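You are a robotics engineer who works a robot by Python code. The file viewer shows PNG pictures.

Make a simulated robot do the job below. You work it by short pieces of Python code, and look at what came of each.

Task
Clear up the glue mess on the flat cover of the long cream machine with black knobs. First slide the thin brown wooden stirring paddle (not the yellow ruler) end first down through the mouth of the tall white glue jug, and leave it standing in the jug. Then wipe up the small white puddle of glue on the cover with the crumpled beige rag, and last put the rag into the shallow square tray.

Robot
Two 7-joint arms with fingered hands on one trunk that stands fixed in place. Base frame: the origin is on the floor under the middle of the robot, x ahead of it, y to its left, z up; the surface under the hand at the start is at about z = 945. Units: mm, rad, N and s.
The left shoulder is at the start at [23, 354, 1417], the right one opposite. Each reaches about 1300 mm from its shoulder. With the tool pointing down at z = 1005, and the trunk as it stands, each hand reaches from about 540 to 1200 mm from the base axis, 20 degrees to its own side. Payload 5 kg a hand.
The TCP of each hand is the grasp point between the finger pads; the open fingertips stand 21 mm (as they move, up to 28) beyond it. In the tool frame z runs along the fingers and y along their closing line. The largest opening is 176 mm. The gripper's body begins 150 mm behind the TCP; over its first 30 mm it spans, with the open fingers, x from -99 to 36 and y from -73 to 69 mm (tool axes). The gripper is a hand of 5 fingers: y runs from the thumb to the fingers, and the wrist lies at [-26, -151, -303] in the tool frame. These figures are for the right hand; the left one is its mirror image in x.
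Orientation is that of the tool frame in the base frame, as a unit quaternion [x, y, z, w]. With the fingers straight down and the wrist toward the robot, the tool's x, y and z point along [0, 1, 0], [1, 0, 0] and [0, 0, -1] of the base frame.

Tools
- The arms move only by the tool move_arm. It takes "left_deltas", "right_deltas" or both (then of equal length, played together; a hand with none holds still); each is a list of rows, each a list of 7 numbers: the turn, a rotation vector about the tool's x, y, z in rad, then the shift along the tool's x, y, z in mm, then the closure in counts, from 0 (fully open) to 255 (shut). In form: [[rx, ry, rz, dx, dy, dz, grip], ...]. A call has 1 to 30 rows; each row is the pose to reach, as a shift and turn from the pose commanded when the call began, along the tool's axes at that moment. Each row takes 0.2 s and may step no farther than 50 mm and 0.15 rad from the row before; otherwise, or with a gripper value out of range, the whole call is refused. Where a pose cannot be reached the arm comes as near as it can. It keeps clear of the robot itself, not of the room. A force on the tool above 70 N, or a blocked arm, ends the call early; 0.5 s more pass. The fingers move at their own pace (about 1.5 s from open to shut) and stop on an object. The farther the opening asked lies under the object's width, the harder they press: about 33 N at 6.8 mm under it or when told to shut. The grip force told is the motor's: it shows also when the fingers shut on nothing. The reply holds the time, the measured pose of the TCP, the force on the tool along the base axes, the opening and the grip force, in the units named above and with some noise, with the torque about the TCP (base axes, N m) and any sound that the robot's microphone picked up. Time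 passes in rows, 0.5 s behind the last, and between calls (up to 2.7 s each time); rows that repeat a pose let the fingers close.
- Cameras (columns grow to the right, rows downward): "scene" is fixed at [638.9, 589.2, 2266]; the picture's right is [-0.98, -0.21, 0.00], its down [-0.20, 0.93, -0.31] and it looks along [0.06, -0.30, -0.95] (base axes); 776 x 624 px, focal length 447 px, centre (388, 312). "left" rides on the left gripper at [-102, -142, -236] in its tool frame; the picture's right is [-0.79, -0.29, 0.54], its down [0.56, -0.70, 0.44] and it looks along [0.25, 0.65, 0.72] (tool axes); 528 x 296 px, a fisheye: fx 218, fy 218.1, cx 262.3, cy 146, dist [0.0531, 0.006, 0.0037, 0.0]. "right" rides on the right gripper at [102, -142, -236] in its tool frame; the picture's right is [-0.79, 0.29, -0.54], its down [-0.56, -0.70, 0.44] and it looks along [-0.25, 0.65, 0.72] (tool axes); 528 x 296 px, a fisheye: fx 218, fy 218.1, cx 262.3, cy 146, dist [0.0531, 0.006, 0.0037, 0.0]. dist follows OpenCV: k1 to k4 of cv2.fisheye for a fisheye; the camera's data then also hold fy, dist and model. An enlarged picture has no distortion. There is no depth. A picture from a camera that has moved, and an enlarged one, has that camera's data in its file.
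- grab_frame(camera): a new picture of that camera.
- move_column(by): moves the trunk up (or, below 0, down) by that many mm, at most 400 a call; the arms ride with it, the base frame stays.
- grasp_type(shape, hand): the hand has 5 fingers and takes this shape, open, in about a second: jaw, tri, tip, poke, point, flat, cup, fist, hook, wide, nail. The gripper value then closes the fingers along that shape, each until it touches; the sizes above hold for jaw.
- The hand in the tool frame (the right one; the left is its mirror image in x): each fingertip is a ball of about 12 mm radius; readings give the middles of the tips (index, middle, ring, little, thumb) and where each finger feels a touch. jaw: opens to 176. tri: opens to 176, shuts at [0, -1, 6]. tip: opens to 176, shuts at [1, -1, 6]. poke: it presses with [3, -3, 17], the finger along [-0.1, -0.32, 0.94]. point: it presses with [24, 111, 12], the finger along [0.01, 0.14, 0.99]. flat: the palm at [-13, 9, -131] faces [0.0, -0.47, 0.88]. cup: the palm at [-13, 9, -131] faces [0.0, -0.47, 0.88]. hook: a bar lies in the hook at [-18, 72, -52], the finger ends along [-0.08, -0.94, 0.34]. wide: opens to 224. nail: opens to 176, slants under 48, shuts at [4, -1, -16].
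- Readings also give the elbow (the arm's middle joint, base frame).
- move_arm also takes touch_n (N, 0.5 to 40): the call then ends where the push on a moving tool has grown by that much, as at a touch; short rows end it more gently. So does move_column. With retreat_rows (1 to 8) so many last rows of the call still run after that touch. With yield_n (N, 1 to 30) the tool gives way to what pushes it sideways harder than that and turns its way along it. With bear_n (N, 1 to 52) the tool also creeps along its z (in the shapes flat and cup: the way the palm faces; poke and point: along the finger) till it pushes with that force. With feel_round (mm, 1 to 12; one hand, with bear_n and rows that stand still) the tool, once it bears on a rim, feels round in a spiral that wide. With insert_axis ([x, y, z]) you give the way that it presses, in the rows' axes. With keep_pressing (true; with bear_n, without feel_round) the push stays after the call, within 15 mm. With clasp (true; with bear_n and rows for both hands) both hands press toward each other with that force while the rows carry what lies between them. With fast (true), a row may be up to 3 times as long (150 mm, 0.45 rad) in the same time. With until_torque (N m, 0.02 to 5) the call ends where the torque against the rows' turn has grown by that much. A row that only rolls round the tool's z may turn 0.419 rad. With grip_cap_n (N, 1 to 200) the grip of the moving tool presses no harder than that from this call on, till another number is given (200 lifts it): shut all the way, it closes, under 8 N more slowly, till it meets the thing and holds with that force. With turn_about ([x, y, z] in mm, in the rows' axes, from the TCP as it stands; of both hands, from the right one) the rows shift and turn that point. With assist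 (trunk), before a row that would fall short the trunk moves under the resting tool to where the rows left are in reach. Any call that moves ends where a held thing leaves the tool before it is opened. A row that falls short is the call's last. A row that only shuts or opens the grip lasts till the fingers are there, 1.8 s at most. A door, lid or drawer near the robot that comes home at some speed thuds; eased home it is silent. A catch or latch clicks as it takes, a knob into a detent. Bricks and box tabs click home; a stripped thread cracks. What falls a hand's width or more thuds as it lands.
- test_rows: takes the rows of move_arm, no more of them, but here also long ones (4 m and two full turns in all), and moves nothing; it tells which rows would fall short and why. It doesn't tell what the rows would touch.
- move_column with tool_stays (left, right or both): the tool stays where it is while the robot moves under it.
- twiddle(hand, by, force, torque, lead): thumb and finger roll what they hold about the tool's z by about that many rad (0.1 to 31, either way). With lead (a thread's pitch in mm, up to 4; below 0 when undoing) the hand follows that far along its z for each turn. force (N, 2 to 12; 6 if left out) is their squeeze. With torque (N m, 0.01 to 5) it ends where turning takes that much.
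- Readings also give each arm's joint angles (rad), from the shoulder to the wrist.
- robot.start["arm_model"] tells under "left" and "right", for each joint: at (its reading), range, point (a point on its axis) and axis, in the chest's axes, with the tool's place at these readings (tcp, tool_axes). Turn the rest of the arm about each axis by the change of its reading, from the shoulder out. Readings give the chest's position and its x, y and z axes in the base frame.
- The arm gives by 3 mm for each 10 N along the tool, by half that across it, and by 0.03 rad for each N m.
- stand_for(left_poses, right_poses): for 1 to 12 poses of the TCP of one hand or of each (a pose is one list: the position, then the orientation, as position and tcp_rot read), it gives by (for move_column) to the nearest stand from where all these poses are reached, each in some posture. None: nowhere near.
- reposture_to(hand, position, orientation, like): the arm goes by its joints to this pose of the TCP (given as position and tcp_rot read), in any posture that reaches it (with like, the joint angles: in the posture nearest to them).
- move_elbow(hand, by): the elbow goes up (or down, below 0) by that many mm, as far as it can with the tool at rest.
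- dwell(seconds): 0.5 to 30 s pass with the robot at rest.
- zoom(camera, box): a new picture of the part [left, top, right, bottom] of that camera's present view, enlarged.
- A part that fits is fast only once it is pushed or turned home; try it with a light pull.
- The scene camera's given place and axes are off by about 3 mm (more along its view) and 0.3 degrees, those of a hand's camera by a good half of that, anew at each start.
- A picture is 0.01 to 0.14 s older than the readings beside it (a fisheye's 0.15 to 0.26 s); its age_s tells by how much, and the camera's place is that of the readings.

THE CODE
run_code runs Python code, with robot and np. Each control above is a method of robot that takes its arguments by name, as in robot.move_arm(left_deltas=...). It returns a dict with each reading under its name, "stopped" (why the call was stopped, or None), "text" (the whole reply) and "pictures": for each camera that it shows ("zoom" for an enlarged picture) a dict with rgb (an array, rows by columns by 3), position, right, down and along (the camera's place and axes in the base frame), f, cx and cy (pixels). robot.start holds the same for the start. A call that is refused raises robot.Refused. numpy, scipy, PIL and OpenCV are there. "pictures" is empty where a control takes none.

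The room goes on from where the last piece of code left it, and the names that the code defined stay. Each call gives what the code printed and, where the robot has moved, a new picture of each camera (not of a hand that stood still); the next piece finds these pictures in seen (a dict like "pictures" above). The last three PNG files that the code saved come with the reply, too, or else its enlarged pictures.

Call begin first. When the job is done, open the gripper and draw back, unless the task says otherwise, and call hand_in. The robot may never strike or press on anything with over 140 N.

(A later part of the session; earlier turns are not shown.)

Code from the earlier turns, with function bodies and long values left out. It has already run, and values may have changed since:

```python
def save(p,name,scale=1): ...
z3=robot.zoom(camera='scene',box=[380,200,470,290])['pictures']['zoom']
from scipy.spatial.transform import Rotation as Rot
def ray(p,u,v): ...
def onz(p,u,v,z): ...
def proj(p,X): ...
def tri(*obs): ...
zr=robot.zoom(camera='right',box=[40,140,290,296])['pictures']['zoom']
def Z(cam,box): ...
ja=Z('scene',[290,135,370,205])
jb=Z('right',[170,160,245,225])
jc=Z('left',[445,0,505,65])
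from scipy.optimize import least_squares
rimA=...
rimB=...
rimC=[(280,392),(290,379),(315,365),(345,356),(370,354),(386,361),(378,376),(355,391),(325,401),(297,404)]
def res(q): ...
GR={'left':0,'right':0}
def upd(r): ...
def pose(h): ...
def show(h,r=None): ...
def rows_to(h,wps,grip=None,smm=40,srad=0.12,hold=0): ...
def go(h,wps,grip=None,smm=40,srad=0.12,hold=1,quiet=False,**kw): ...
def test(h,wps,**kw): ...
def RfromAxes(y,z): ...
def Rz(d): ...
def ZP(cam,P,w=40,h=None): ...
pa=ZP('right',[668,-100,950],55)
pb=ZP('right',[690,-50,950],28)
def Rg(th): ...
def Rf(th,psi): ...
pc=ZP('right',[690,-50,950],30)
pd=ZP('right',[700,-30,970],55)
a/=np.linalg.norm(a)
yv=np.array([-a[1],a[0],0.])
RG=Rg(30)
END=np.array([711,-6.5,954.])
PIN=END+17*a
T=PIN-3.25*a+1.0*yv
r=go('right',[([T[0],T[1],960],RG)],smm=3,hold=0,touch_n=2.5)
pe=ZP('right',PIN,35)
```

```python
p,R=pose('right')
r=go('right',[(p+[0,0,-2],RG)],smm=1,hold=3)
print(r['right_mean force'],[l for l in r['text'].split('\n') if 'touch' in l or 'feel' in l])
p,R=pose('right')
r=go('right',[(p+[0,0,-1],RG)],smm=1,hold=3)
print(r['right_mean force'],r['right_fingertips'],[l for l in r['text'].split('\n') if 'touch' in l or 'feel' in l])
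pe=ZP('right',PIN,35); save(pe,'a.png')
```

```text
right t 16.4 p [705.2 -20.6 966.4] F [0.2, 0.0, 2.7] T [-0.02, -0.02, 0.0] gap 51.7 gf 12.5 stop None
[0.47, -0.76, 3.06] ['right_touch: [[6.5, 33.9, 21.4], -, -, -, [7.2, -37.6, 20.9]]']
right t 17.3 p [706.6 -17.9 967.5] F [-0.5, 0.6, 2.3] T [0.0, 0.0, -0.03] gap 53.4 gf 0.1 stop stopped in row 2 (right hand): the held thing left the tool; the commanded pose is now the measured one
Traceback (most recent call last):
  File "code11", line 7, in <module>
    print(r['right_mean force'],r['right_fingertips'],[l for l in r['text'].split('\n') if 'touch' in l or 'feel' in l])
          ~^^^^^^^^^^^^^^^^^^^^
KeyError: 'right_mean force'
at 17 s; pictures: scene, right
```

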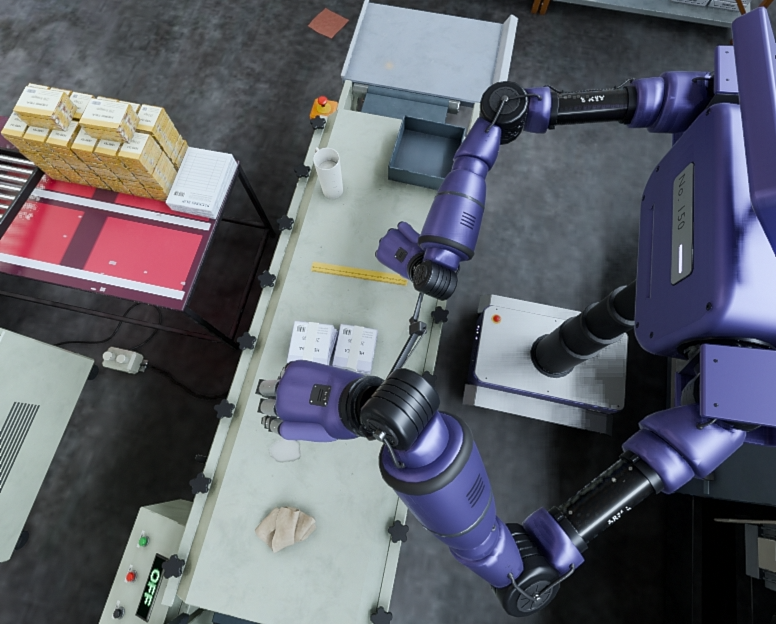

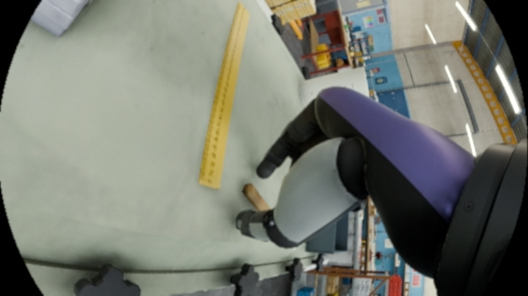

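```python
def info(r,h):
    print({k:v for k,v in r.items() if k in (h+'_mean force',h+'_touch',h+'_fingertips',h+'_joint angles') or 'sound' in k})
    for l in r['text'].split('\n'):
        if ':' not in l[:45] : print('  >',l)
r=go('right',[([T[0],T[1]-0.5,968],RG)],smm=3,hold=1);info(r,'right')
p,R=pose('right')
r=go('right',[(p,R)],grip=255,hold=4,grip_cap_n=14);info(r,'right')
pe=ZP('right',PIN,35); save(pe,'a.png')
```

```text
right t 17.9 p [706.4 -22.7 967.5] F [0.2, -0.2, 0.1] T [0.05, -0.02, -0.01] gap 54.4 gf 0.1 stop None
{'right_fingertips': [[0.1, 40.8, 7.3], [-15.5, -6.1, -83.3], [-44.5, -12.2, -97.4], [-63.6, -14.4, -108.1], [-0.7, -39.2, 4.8]], 'right_touch': [[4.5, 43.0, 22.5], None, None, None, None], 'right_joint angles': [1.461, -0.056, -1.768, 1.391, -2.201, 1.981, -1.518]}
  > right joints allow a turn about the tool's z of: [0.698, -1.396]
right t 23.9 p [706.1 -22.6 967.7] F [-0.4, -0.3, 0.3] T [0.02, 0.04, -0.04] gap 54.8 gf 0.0 stop None
{'right_mean force': [-0.06, -0.01, -0.1], 'right_fingertips': [[-0.1, 38.3, 7.0], [-15.5, -6.1, -83.3], [-44.5, -12.2, -97.4], [-63.6, -14.4, -108.1], [-0.1, -40.1, 6.1]], 'right_joint angles': [1.461, -0.058, -1.768, 1.389, -2.201, 1.983, -1.518]}
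  > right joints allow a turn about the tool's z of: [0.698, -1.396]
at 25 s; pictures: scene, right, a.png
```

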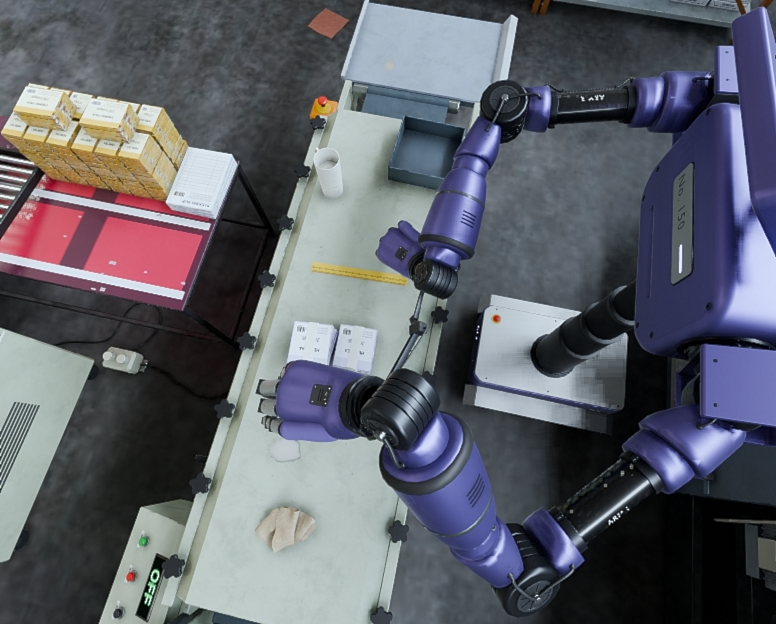

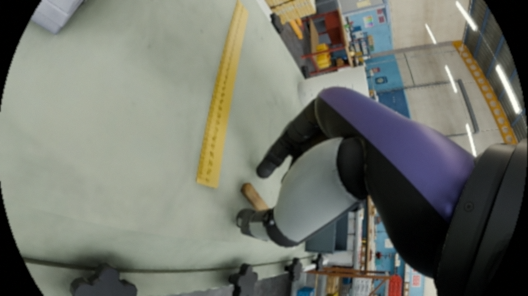

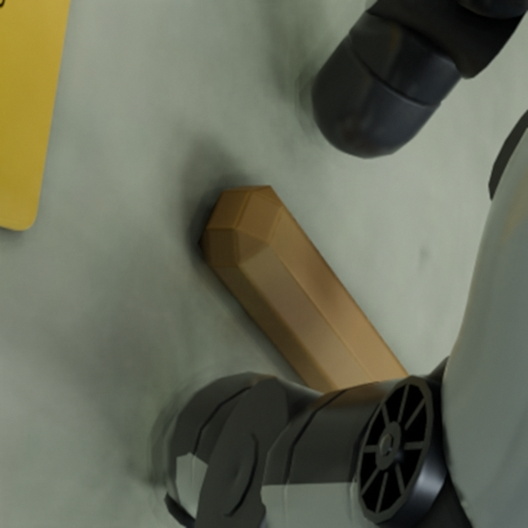

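```python
print(r['text'])
p,R=pose('right')
r=go('right',[(p+[0,0,6],RG)],grip=165,smm=3,hold=3);info(r,'right')
p,R=pose('right')
r=go('right',[(p,RG)],grip=198,hold=3);info(r,'right')
```

```text
clock: 23.9
left_position: [786.1, 497.2, 1341.7]
left_tcp_rot: [0.708, 0.707, 0.0, -0.002]
left_force: [0.2, 0.1, 0.8]
left_mean force: [-0.01, -0.05, -0.02]
left_torque: [-0.01, 0.03, -0.02]
left_finger_gap: 175.8
left_grip_force: 0.0
left_shape: jaw
left_fingertips: [[-10.7, 99.5, 6.2], [19.3, 100.0, 6.6], [47.8, 101.2, -0.3], [74.8, 98.1, -31.2], [-0.5, -101.6, 3.4]]
left_joint angles: [1.251, 0.885, -0.565, 1.792, 1.04, -1.805, 0.539]
left_elbow: [347.7, 727.7, 1339.2]
right_position: [706.1, -22.6, 967.7]
right_tcp_rot: [0.802, 0.538, -0.216, 0.144]
right_force: [-0.4, -0.3, 0.3]
right_mean force: [-0.06, -0.01, -0.1]
right_torque: [0.02, 0.04, -0.04]
right_finger_gap: 54.8
right_grip_force: 0.0
right_shape: tip
right_fingertips: [[-0.1, 38.3, 7.0], [-15.5, -6.1, -83.3], [-44.5, -12.2, -97.4], [-63.6, -14.4, -108.1], [-0.1, -40.1, 6.1]]
right_joint angles: [1.461, -0.058, -1.768, 1.389, -2.201, 1.983, -1.518]
right_elbow: [514.7, -287.6, 1350.4]
right joints allow a turn about the tool's z of: [0.698, -1.396]
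trunk travel left (down, up): [-575.0, 226.0]
chest position: [24.7, -0.4, 1417.4]
chest axes: [[0.9996, 0.0, -0.0271], [0.0, 1.0, -0.0001], [0.0271, 0.0001, 0.9996]]
right t 28.1 p [705.8 -22.3 973. ] F [0.0, 0.8, 0.7] T [0.0, 0.06, -0.02] gap 61.0 gf 0.0 stop None
{'right_mean force': [-0.01, -0.09, -0.1], 'right_fingertips': [[0.2, 42.6, 7.2], [-15.0, -7.2, -81.5], [-44.5, -12.2, -97.4], [-63.6, -14.4, -108.1], [-0.1, -45.3, 4.9]], 'right_joint angles': [1.47, -0.054, -1.763, 1.395, -2.196, 1.988, -1.52]}
  > right joints allow a turn about the tool's z of: [0.698, -1.396]
right t 29.4 p [707.6 -22.8 973.9] F [0.1, -0.2, 0.5] T [0.03, -0.01, 0.0] gap 37.9 gf 0.0 stop None
{'right_mean force': [-0.1, 0.13, -0.4], 'right_fingertips': [[0.7, 26.7, 5.9], [-15.2, -7.3, -86.0], [-44.1, -12.2, -100.1], [-64.4, -13.4, -110.4], [0.9, -29.3, 4.4]], 'right_joint angles': [1.47, -0.054, -1.765, 1.4, -2.199, 1.986, -1.513]}
  > right joints allow a turn about the tool's z of: [0.698, -1.396]
at 29 s; pictures: scene, right
```

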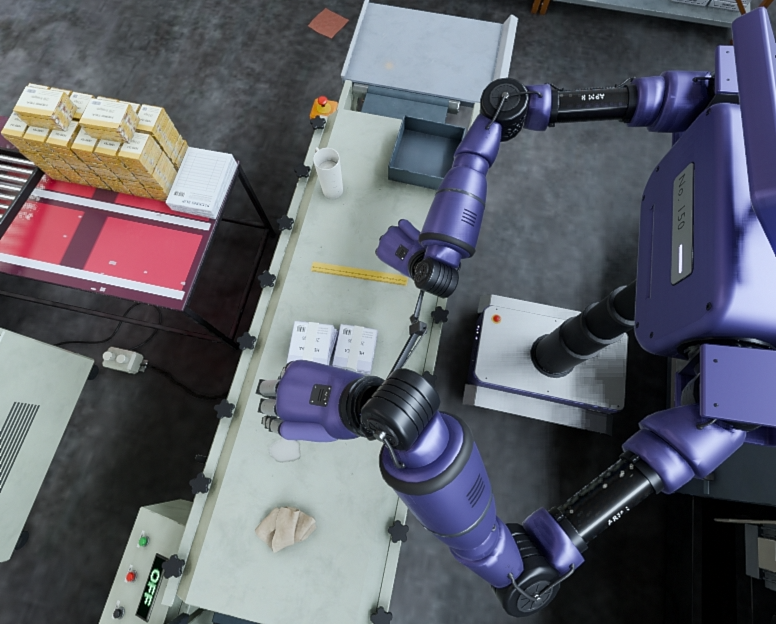

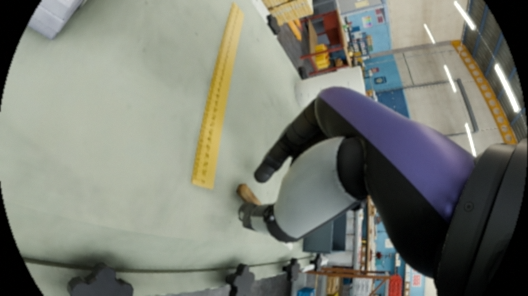

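```python
r=go('right',[([T[0],T[1]-0.5,967.8],RG)],smm=3,hold=3);info(r,'right')
pe=ZP('right',PIN,30); save(pe,'a.png')
if not r.get('right_touch'):
    r=upd(robot.move_arm(right_deltas=[[0,0,0,0,0,0,255]]*4,grip_cap_n=14));GR['right']=255;show('right');info(r,'right')
    pe=ZP('right',PIN,30); save(pe,'b.png')
```

```text
right t 30.7 p [704.7 -20.8 966.6] F [0.3, 0.1, 0.7] T [0.01, -0.01, 0.04] gap 37.8 gf 0.1 stop None
{'right_mean force': [-0.01, 0.11, 0.24], 'right_fingertips': [[0.1, 32.0, 7.1], [-15.0, -7.7, -83.5], [-42.7, -13.1, -96.9], [-64.7, -16.2, -107.4], [-0.4, -34.1, 4.4]], 'right_touch': [None, None, None, None, [6.1, -39.6, 22.2]], 'right_joint angles': [1.463, -0.059, -1.772, 1.393, -2.203, 1.981, -1.51]}
  > right joints allow a turn about the tool's z of: [0.698, -1.396]
at 31 s; pictures: scene, right, a.png
```

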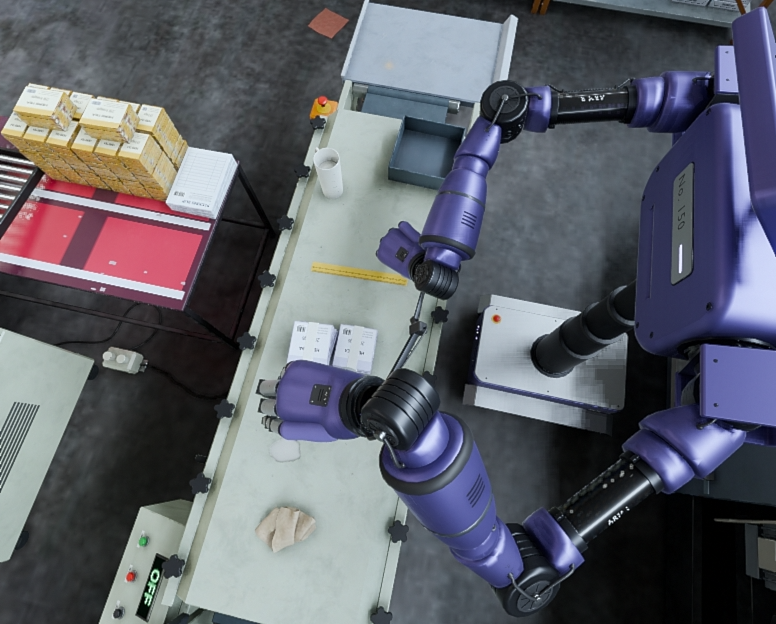

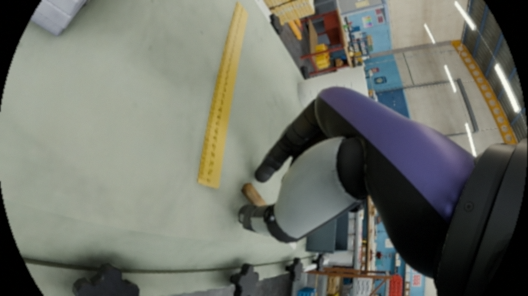

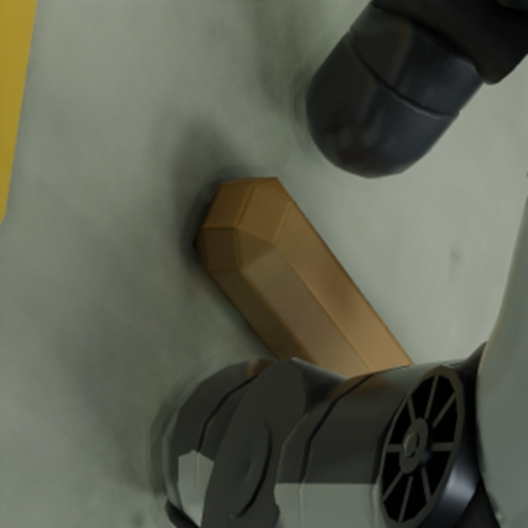

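```python
def rel(h,dw,grip=None,n=1,hold=2,**kw):
    p,R=pose(h); d=R.inv().apply(np.array(dw,float)); g=GR[h] if grip is None else grip
    rows=[[0,0,0]+[float(x) for x in d*i/n]+[g] for i in range(1,n+1)]; rows+=[rows[-1]]*hold
    r=upd(robot.move_arm(**{h+'_deltas':rows},**kw)); GR[h]=g; show(h); info(r,h); return r
r=rel('right',[0,0,1.0])
if not r.get('right_touch'):
    r=rel('right',[0,0,0],grip=255,hold=3,grip_cap_n=14)
pe=ZP('right',PIN,30); save(pe,'b.png')
```

```text
right t 31.5 p [704.7 -20.4 967. ] F [0.0, -0.3, 0.0] T [0.01, -0.02, 0.01] gap 38.0 gf 0.0 stop None
{'right_mean force': [-0.21, -0.06, 0.27], 'right_fingertips': [[0.1, 32.0, 7.1], [-15.0, -7.7, -83.5], [-42.7, -13.1, -96.9], [-64.7, -16.2, -107.4], [0.2, -34.1, 4.8]], 'right_joint angles': [1.463, -0.061, -1.772, 1.393, -2.201, 1.983, -1.51]}
  > right joints allow a turn about the tool's z of: [0.698, -1.396]
right t 33.8 p [704.8 -20.4 967. ] F [0.7, 0.3, -0.1] T [0.01, 0.02, 0.0] gap 13.6 gf 6.5 stop None
{'right_mean force': [0.05, -0.13, 0.79], 'right_fingertips': [[2.3, 16.8, 7.2], [-14.5, -5.5, -101.4], [-43.6, -8.9, -114.3], [-64.1, -10.3, -122.5], [-0.1, -22.6, 5.0]], 'right_touch': [[1.5, 6.3, 8.4], None, None, None, [1.5, -11.1, 7.3]], 'right_joint angles': [1.463, -0.061, -1.772, 1.391, -2.201, 1.983, -1.51]}
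  > right joints allow a turn about the tool's z of: [0.698, -1.396]
at 34 s; pictures: scene, right, b.png
```

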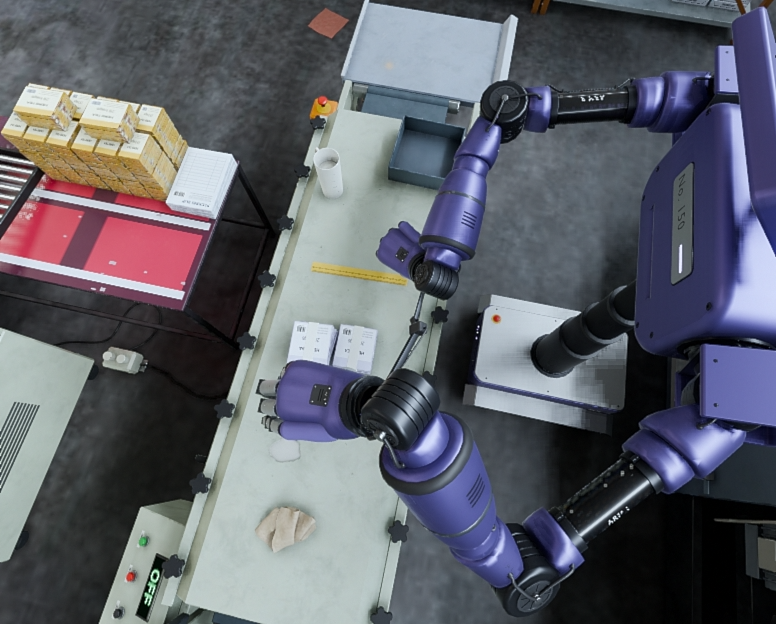

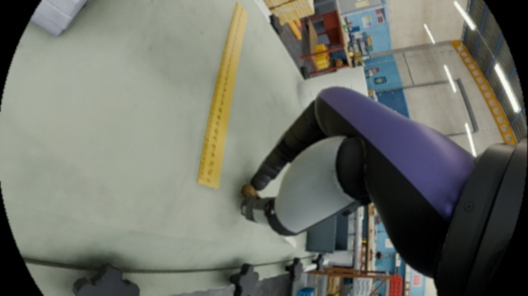

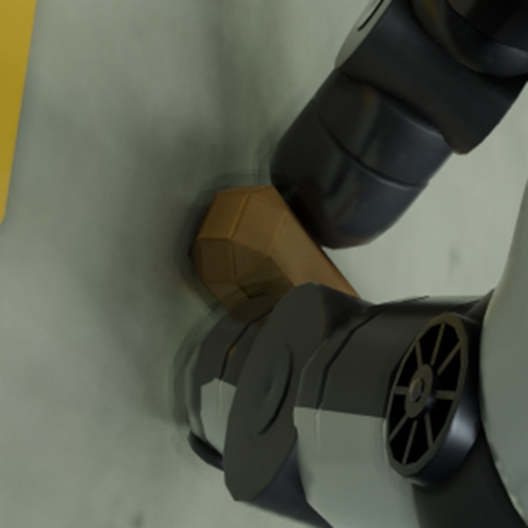

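```python
r=rel('right',[0,0,12],n=4,hold=3)
pe=ZP('right',PIN,45); save(pe,'a.png')
```

```text
right t 35.3 p [704.8 -19.8 979.3] F [-0.1, 0.3, -0.2] T [0.06, -0.05, -0.01] gap 13.6 gf 6.3 stop None
{'right_mean force': [0.31, 0.16, -0.02], 'right_fingertips': [[2.3, 16.8, 7.2], [-15.1, -4.2, -102.5], [-44.3, -8.0, -113.8], [-64.8, -10.3, -124.2], [-0.1, -22.6, 5.0]], 'right_touch': [[2.2, 7.2, 5.8], None, None, None, [2.0, -11.1, 6.6]], 'right_joint angles': [1.478, -0.058, -1.763, 1.401, -2.19, 1.991, -1.511]}
  > right joints allow a turn about the tool's z of: [0.698, -1.396]
at 35 s; pictures: scene, right, a.png
```

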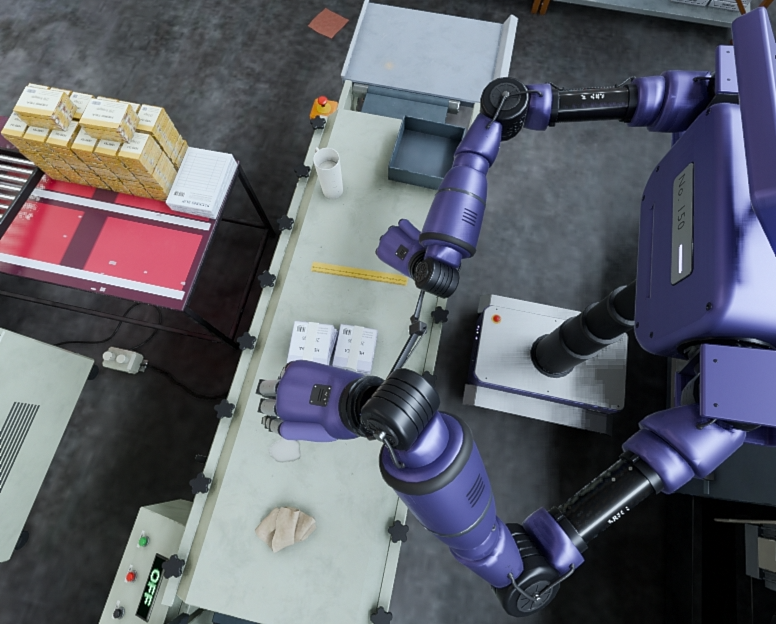

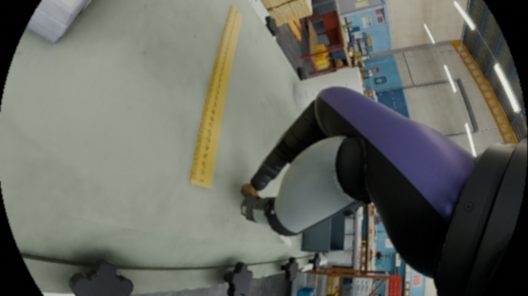

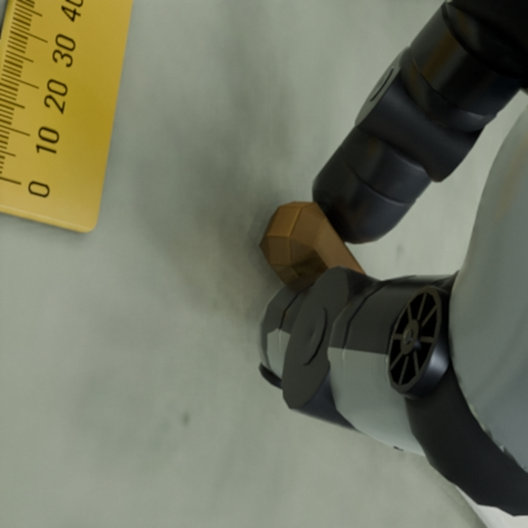

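```python
r=rel('right',[0,0,24],n=6,hold=3)
pe=ZP('right',[660,-120,980],50); save(pe,'a.png')
pl=ZP('left',[680,-60,980],22); save(pl,'b.png')
print(pl['f'])
for nm,X in (('tip held',[631,-200,954+36]),('tip down',[633,-197,950])): print(nm,proj(pe,X),proj(pl,X))
```

```text
right t 37.3 p [ 704.2  -20.4 1004.8] F [0.3, -0.6, -0.2] T [0.04, 0.0, -0.02] gap 13.6 gf 6.1 stop None
{'right_mean force': [0.09, 0.24, -0.19], 'right_fingertips': [[2.3, 16.8, 7.2], [-15.1, -4.2, -102.5], [-44.3, -8.0, -113.8], [-64.8, -10.3, -124.2], [-0.1, -22.6, 5.0]], 'right_touch': [[2.1, 7.3, 6.6], None, None, None, [2.2, -10.8, 6.9]], 'right_joint angles': [1.506, -0.054, -1.745, 1.414, -2.164, 2.011, -1.524]}
  > right joints allow a turn about the tool's z of: [0.698, -1.396]
123.1
tip held [361.962 327.586] [638.326 233.506]
tip down [273.748 309.743] [606.699 244.214]
at 37 s; pictures: scene, right, a.png, b.png
```

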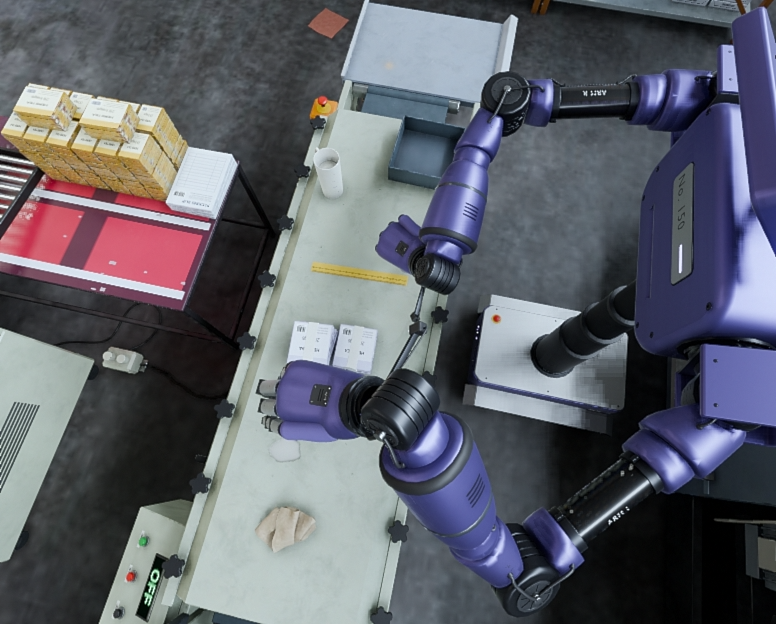

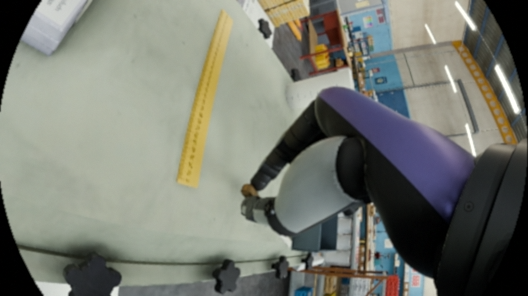

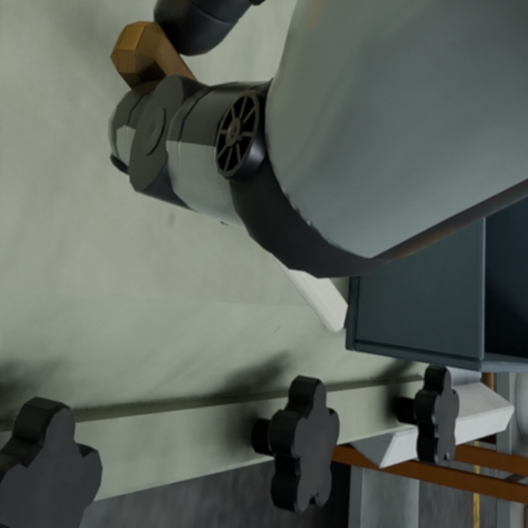

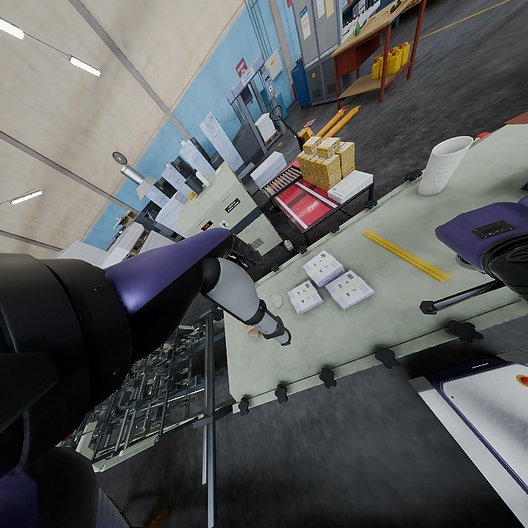

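```python
p,R=pose('right')
TIPT=R.inv().apply(np.array([631,-200,981.])-p); print(TIPT)
from scipy.spatial.transform import Slerp
def tip_path(h,tipT,tip1,R1,n):
    p,R=pose(h); tip0=p+R.apply(tipT); sl=Slerp([0,1],Rot.concatenate([R,R1])); w=[]
    for i in range(1,n+1):
        s=i/n; s=0.5*s+0.5*(0.5-0.5*np.cos(np.pi*s))
        Ri=sl(s); w.append((tip0+(np.array(tip1)-tip0)*s-Ri.apply(tipT),Ri))
    return w
RF=Rf(30,55)
p,R=pose('right')
Rmid=Slerp([0,1],Rot.concatenate([R,RF]))(0.5)
w=tip_path('right',TIPT,[760,-170,990],Rmid,20)
test('right',w)
r=go('right',w,hold=2);info(r,'right')
p,R=pose('right');tp=p+R.apply(TIPT);print(tp)
pe=ZP('right',(tp+p)/2,55); save(pe,'a.png');print(proj(pe,tp))
ps=ZP('scene',(tp+p)/2,60); save(ps,'b.png');print(proj(ps,tp))
```

```text
[-155.872    0.503  117.833]
every row is in reach
right fingertips at the last pose, as now bent (base frame): [[828.0, -66.0, 1137.0], [784.0, -93.0, 1238.0], [765.0, -118.0, 1241.0], [752.0, -137.0, 1245.0], [792.0, -49.0, 1137.0]]
right t 41.9 p [ 811.3  -59.5 1143.1] F [0.9, -0.2, -1.0] T [0.01, 0.02, -0.01] gap 12.4 gf 5.9 stop None
{'right_mean force': [0.38, 0.13, 0.27], 'right_fingertips': [[2.3, 16.8, 7.2], [-15.1, -4.2, -102.5], [-44.0, -8.1, -115.0], [-64.8, -10.3, -124.2], [-0.1, -22.6, 5.0]], 'right_touch': [[1.9, 7.4, 8.2], None, None, None, [2.4, -10.6, 6.7]], 'right_joint angles': [1.651, 0.419, -1.613, 1.847, -2.265, 1.573, -1.117]}
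  > right joints allow a turn about the tool's z of: [4.712, -1.396]
[ 760.675 -167.991  988.673]
[310.067 334.823]
[447.169 310.393]
at 42 s; pictures: scene, right, a.png, b.png
```

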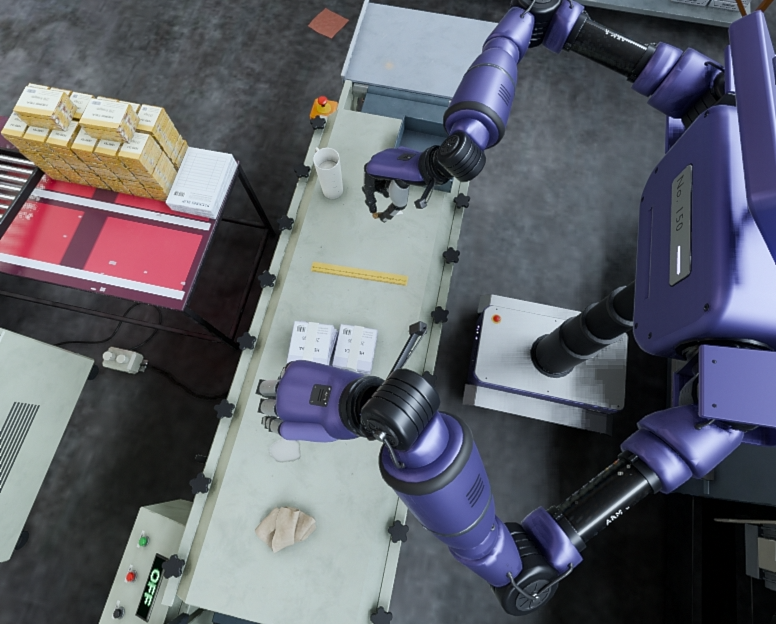

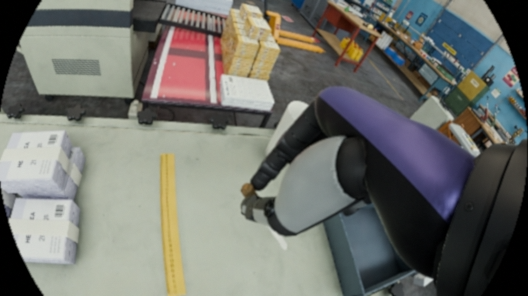

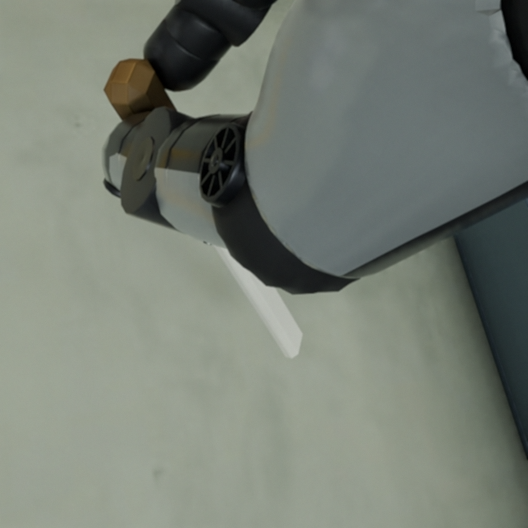

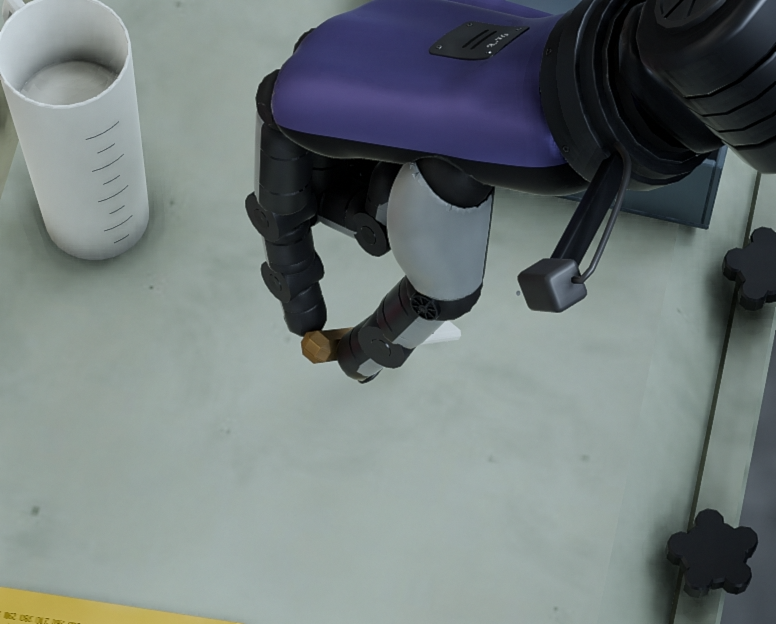

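```python
X,e=tri((pe,295,350),(ps,458,331)); p,R=pose('right'); print(X,e,R.inv().apply(X-p))
X2,e=tri((pe,128,80),(ps,314,346)); print(X2,e,R.inv().apply(X2-p),np.linalg.norm(X2-X))
TIPT=R.inv().apply(X-p)
RF=Rf(38,55)
w=tip_path('right',TIPT,[870,-150,1000],RF,18)
test('right',w)
r=go('right',w,hold=2);info(r,'right')
p,R=pose('right');tp=p+R.apply(TIPT);print(tp)
pe=ZP('right',(tp+p)/2,55); save(pe,'a.png');print(proj(pe,tp))
ps=ZP('scene',(tp+p)/2,60); save(ps,'b.png');print(proj(ps,tp))
```

```text
[ 751.577 -149.333 1002.42 ] [2.5, 2.5] [-140.505  -15.78   106.944]
[ 813.192  -40.158 1146.512] [2.4, 2.4] [18.226 -7.487  1.048] 190.99246019330403
every row is in reach
right fingertips at the last pose, as now bent (base frame): [[902.0, -163.0, 1173.0], [829.0, -231.0, 1228.0], [810.0, -251.0, 1212.0], [797.0, -266.0, 1201.0], [867.0, -142.0, 1173.0]]
right t 46.2 p [ 883.7 -159.  1176.2] F [1.1, -0.6, -0.4] T [0.04, -0.02, 0.03] gap 11.9 gf 6.1 stop None
{'right_mean force': [0.15, -0.17, -0.12], 'right_fingertips': [[2.3, 16.8, 7.2], [-15.1, -4.2, -102.5], [-44.0, -8.1, -115.0], [-64.8, -10.3, -124.2], [1.5, -21.5, 4.3]], 'right_touch': [[1.7, 7.0, 8.0], None, None, None, [1.9, -10.9, 6.2]], 'right_joint angles': [1.4, 0.819, -1.475, 2.005, -2.684, 1.073, -0.768]}
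  > right joints allow a turn about the tool's z of: [4.887, -0.349]
[ 869.634 -151.847  999.625]
[305.742 349.686]
[405.694 405.367]
at 46 s; pictures: scene, right, a.png, b.png
```

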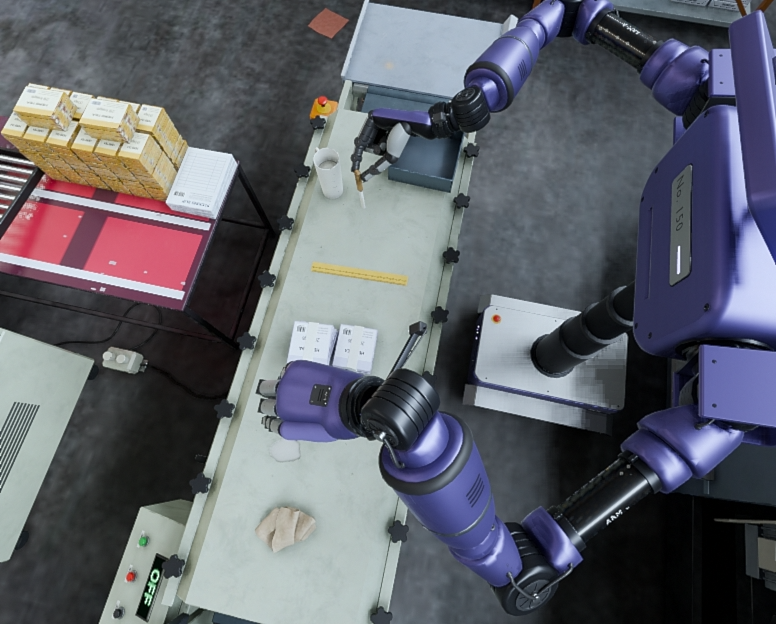

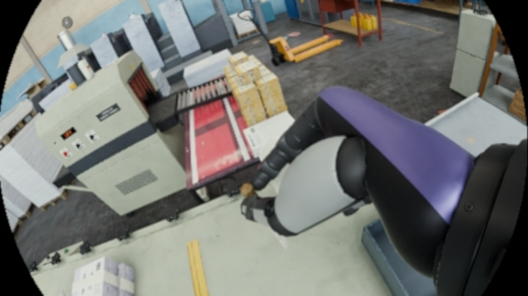

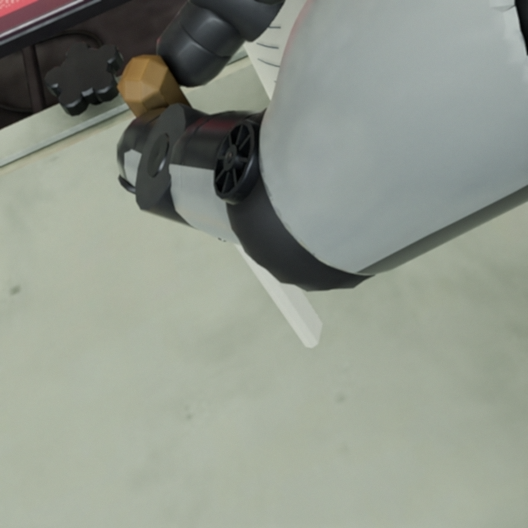

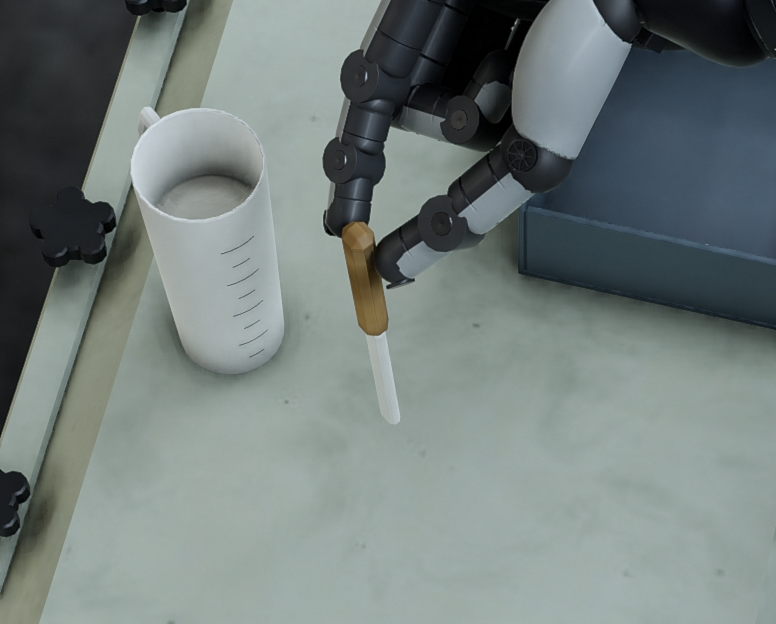

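```python
ZC=945.0
pairs=[(z3,361,458,np.array([662.0,-6.2,945.5])),(z3,278,259,np.array([721.3,-98.6,945.5])),
 (ja,545,471,onz(jb,172,431,ZC)),(ja,509,617,onz(jb,43,367,ZC)),(ja,555,132,onz(jb,471,511,ZC))]
for p_,u,v,X in pairs: print(X,onz(p_,u,v,X[2])-X)
def corr(p,rv):
    q=dict(p);Rr=Rot.from_rotvec(rv)
    for k in('right','down','along'): q[k]=Rr.apply(p[k])
    return q
def res(rv): return np.concatenate([(onz(corr(p_,rv),u,v,X[2])-X)[:2] for p_,u,v,X in pairs]+[rv*200])
s=least_squares(res,np.zeros(3));RV=s.x;print(np.degrees(RV),s.fun)
C=lambda p:corr(p,RV)
def res(q):
    r=[]
    for p,pts in ((C(ja),rimA),(jb,rimB),(jc,rimC)):
        for u,v in pts:
            X=onz(p,u,v,q[2]); r.append(np.hypot(X[0]-q[0],X[1]-q[1])-q[3])
    return r
s=least_squares(res,[1000,-216,1100,40]);print(s.x,np.round(s.fun,1));JUG=s.x
p,R=pose('right')
X,e=tri((pe,312,338),(C(ps),392,418)); print(X,e,R.inv().apply(X-p))
X2,e=tri((pe,143,76),(C(ps),357,233)); print(X2,e,R.inv().apply(X2-p),np.linalg.norm(X2-X))
print('base near edge',onz(C(ja),415,571,ZC),onz(jb,160,393,ZC),onz(jb,113,340,ZC))
```

```text
[662.   -6.2 945.5] [-4.635  3.613  0.   ]
[721.3 -98.6 945.5] [-6.251  3.622 -0.   ]
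[ 964.547 -237.979  945.   ] [-7.355  2.693  0.   ]
[ 962.731 -173.327  945.   ] [-7.373  2.848 -0.   ]
[ 997.866 -390.33   945.   ] [-7.817  3.963  0.   ]
[-0.13  -0.122  0.256] [ 0.856  0.09  -0.267  0.087 -0.223 -0.463 -0.572 -0.105  0.167  0.356 -0.453 -0.426  0.894]
[1011.741 -219.026 1113.869   39.751] [-1.8 -1.3 -0.7 -0.7 -0.1  0.1  0.3  0.8  0.6  0.1 -0.8 -0.8 -0.2 -0.8 -1.7 -0.   0.7  0.  -0.2  0.2  0.2  0.3  0.5  0.3  0.7  0.5  0.6  0.4 -0.1  0.1  0.1
  1.6  1.6  1.2  0.4 -0.4 -1.2 -2.4 -0.5  0.7  1.9]
[ 884.53  -155.84   978.189] [2.0, 2.0] [-154.16    -1.308  124.306]
[ 892.146 -146.408 1182.082] [0.5, 0.5] [13.967 -0.302  8.326] 204.25292939908212
base near edge [1001.975 -185.17   945.   ] [ 976.689 -224.619  945.   ] [ 987.38  -193.675  945.   ]
at 46 s; pictures: none, as the robot has not moved
```

```python
TIPT=np.array([-155.5,-1.3,125.3]); TOPT=np.array([14,-0.3,8.3])
def tcp_for(tip,R): return np.array(tip,float)-R.apply(TIPT)
for psi in (55,45,35):
    RF=Rf(35,psi)
    print(psi,RF.apply(TIPT-TOPT))
    test('right',[(tcp_for([885,-156,1150],RF),RF),(tcp_for([1011.7,-219,1150],RF),RF),(tcp_for([1011.7,-219,945],RF),RF)],smm=30)
RF=Rf(35,45)
r=go('right',[(tcp_for([890,-158,1150],RF),RF)],smm=14,srad=0.04,hold=2);info(r,'right')
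```

```text
55 [  -1.611   -0.557 -205.955]
every row is in reach
right fingertips at the last pose, as now bent (base frame): [[1023.0, -235.0, 1141.0], [949.0, -304.0, 1190.0], [930.0, -324.0, 1174.0], [917.0, -338.0, 1162.0], [990.0, -214.0, 1142.0]]
45 [  -1.683   -0.269 -205.955]
every row is in reach
right fingertips at the last pose, as now bent (base frame): [[1020.0, -236.0, 1141.0], [935.0, -292.0, 1191.0], [913.0, -308.0, 1174.0], [898.0, -320.0, 1162.0], [991.0, -210.0, 1142.0]]
35 [  -1.704    0.027 -205.955]
every row is in reach
right fingertips at the last pose, as now bent (base frame): [[1017.0, -238.0, 1141.0], [923.0, -278.0, 1191.0], [899.0, -289.0, 1174.0], [882.0, -299.0, 1162.0], [993.0, -207.0, 1142.0]]
right t 49.7 p [ 880.9 -168.2 1349.6] F [-0.5, 1.0, 0.4] T [0.02, -0.03, -0.06] gap 13.6 gf 6.2 stop None
{'right_mean force': [-0.14, -0.04, 0.12], 'right_fingertips': [[2.3, 16.8, 7.2], [-15.1, -4.2, -102.5], [-44.0, -8.1, -115.0], [-64.8, -10.3, -124.2], [0.7, -22.6, 5.3]], 'right_touch': [[2.3, 7.5, 8.3], None, None, None, [2.4, -11.3, 7.3]], 'right_joint angles': [1.604, 0.764, -1.382, 2.049, -2.517, 1.372, -0.698]}
  > right joints allow a turn about the tool's z of: [4.712, -3.316]
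at 50 s; pictures: scene, right
```

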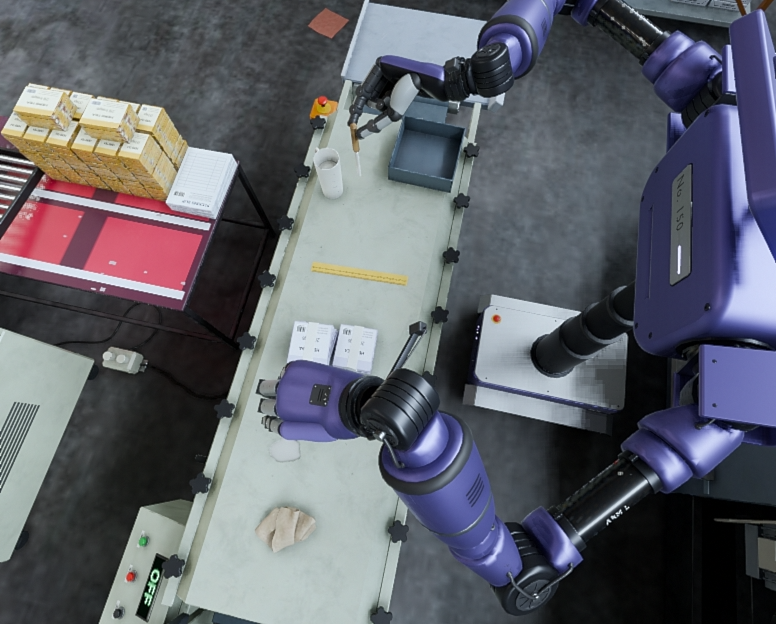

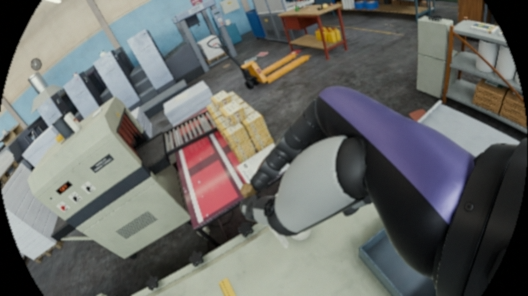

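```python
r=go('right',[(tcp_for([1011.7,-219,1140],RF),RF)],smm=12,srad=0.04,hold=3);info(r,'right')
p,R=pose('right');tp=p+R.apply(TIPT);print(tp)
pe=ZP('right',tp,35); save(pe,'a.png');print(proj(pe,tp))
ps=ZP('scene',tp+[0,0,30],65); save(ps,'b.png');print(proj(C(ps),tp))
```

```text
right t 53.0 p [1004.4 -228.9 1338.5] F [1.4, 0.2, -0.7] T [0.01, 0.0, 0.0] gap 12.7 gf 6.6 stop None
{'right_mean force': [0.71, -0.15, -0.35], 'right_fingertips': [[2.4, 15.6, 7.0], [-15.1, -4.2, -102.5], [-44.0, -8.1, -115.0], [-64.8, -10.3, -124.2], [-0.1, -23.0, 4.5]], 'right_touch': [[2.8, 5.9, 8.5], None, None, None, [2.1, -11.1, 8.0]], 'right_joint angles': [1.571, 0.752, -1.377, 1.744, -2.489, 1.124, -0.881]}
  > right joints allow a turn about the tool's z of: [4.712, -3.491]
[1013.459 -218.603 1139.267]
[257.569 245.18 ]
[404.744 351.29 ]
at 53 s; pictures: scene, right, a.png, b.png
```

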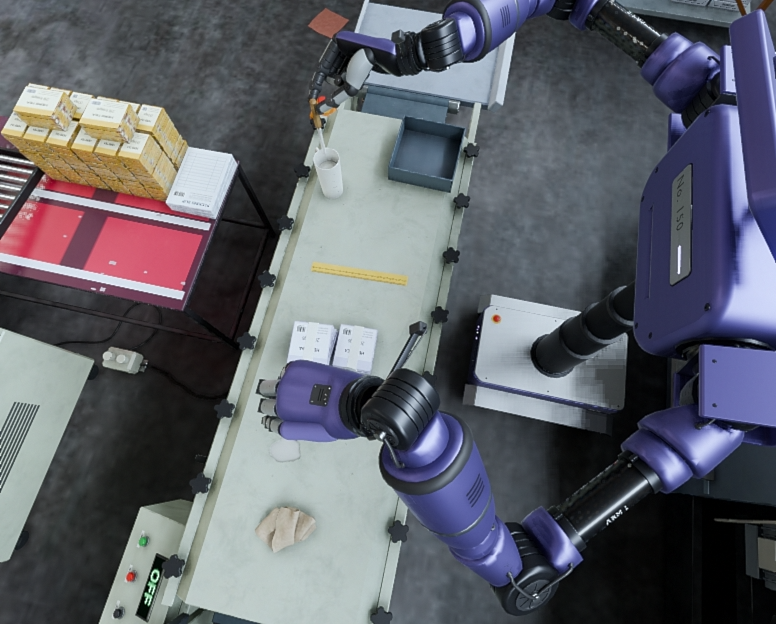

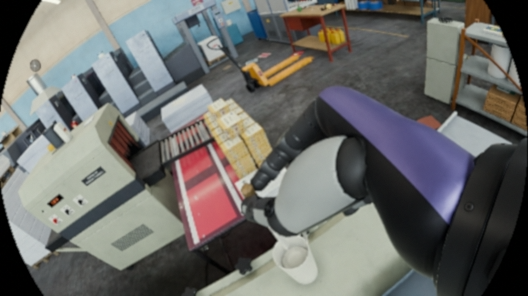

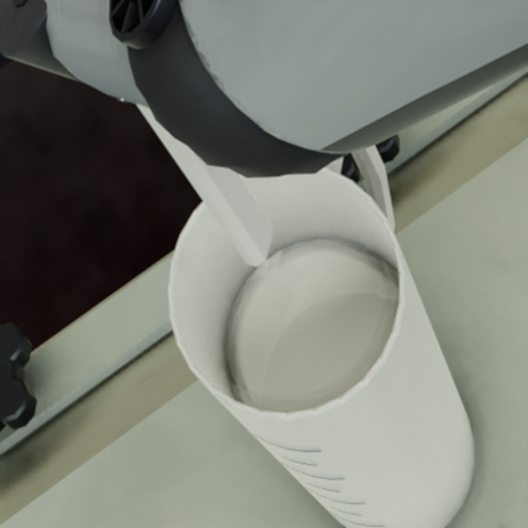

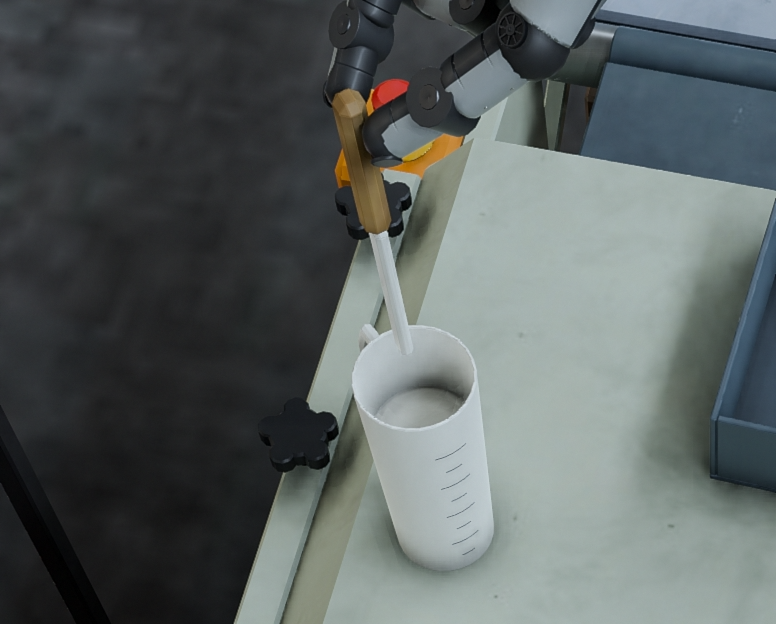

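```python
print(proj(pe,[1011.7,-219,1114]))
r=go('right',[(tcp_for([1011.7,-219,1060],RF),RF)],smm=8,srad=0.04,hold=2,touch_n=3);info(r,'right')
if not r['stopped']:
    r=go('right',[(tcp_for([1011.7,-219,975],RF),RF)],smm=6,srad=0.04,hold=3,touch_n=2.5);info(r,'right')
p,R=pose('right');tp=p+R.apply(TIPT);print(tp)
pe=ZP('right',[1011,-219,1110],45); save(pe,'a.png');print(proj(pe,tp))
ps=ZP('scene',[1011,-219,1110],50); save(ps,'b.png');print(proj(C(ps),tp))
```

```text
[281.857 280.316]
right t 56.7 p [1003.5 -229.7 1259.2] F [-0.2, 0.3, -0.5] T [-0.02, 0.02, 0.05] gap 12.7 gf 6.3 stop None
{'right_mean force': [0.33, 0.18, -0.57], 'right_fingertips': [[1.7, 17.1, 7.1], [-15.1, -4.2, -102.5], [-44.0, -8.1, -115.0], [-64.8, -10.3, -124.2], [-0.1, -23.0, 4.5]], 'right_touch': [[2.4, 7.1, 7.9], None, None, None, [2.1, -10.7, 7.3]], 'right_joint angles': [1.487, 0.761, -1.419, 1.763, -2.604, 1.08, -0.794]}
  > right joints allow a turn about the tool's z of: [4.712, -3.316]
right t 61.0 p [1002.  -229.7 1174.2] F [-0.3, 0.4, 0.2] T [0.01, 0.0, 0.03] gap 11.2 gf 6.3 stop None
{'right_mean force': [0.17, -0.16, -0.41], 'right_fingertips': [[2.1, 17.1, 7.4], [-15.1, -4.2, -102.5], [-44.0, -8.1, -115.0], [-64.8, -10.3, -124.2], [-0.7, -22.0, 5.0]], 'right_touch': [[2.1, 7.4, 8.4], None, None, None, [2.5, -11.1, 8.3]], 'right_joint angles': [1.374, 0.759, -1.436, 1.749, -2.73, 1.018, -0.733]}
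  > right joints allow a turn about the tool's z of: [4.887, -0.175]
[1010.368 -219.123  974.951]
[391.001 438.137]
[438.73  480.603]
at 61 s; pictures: scene, right, a.png, b.png
```

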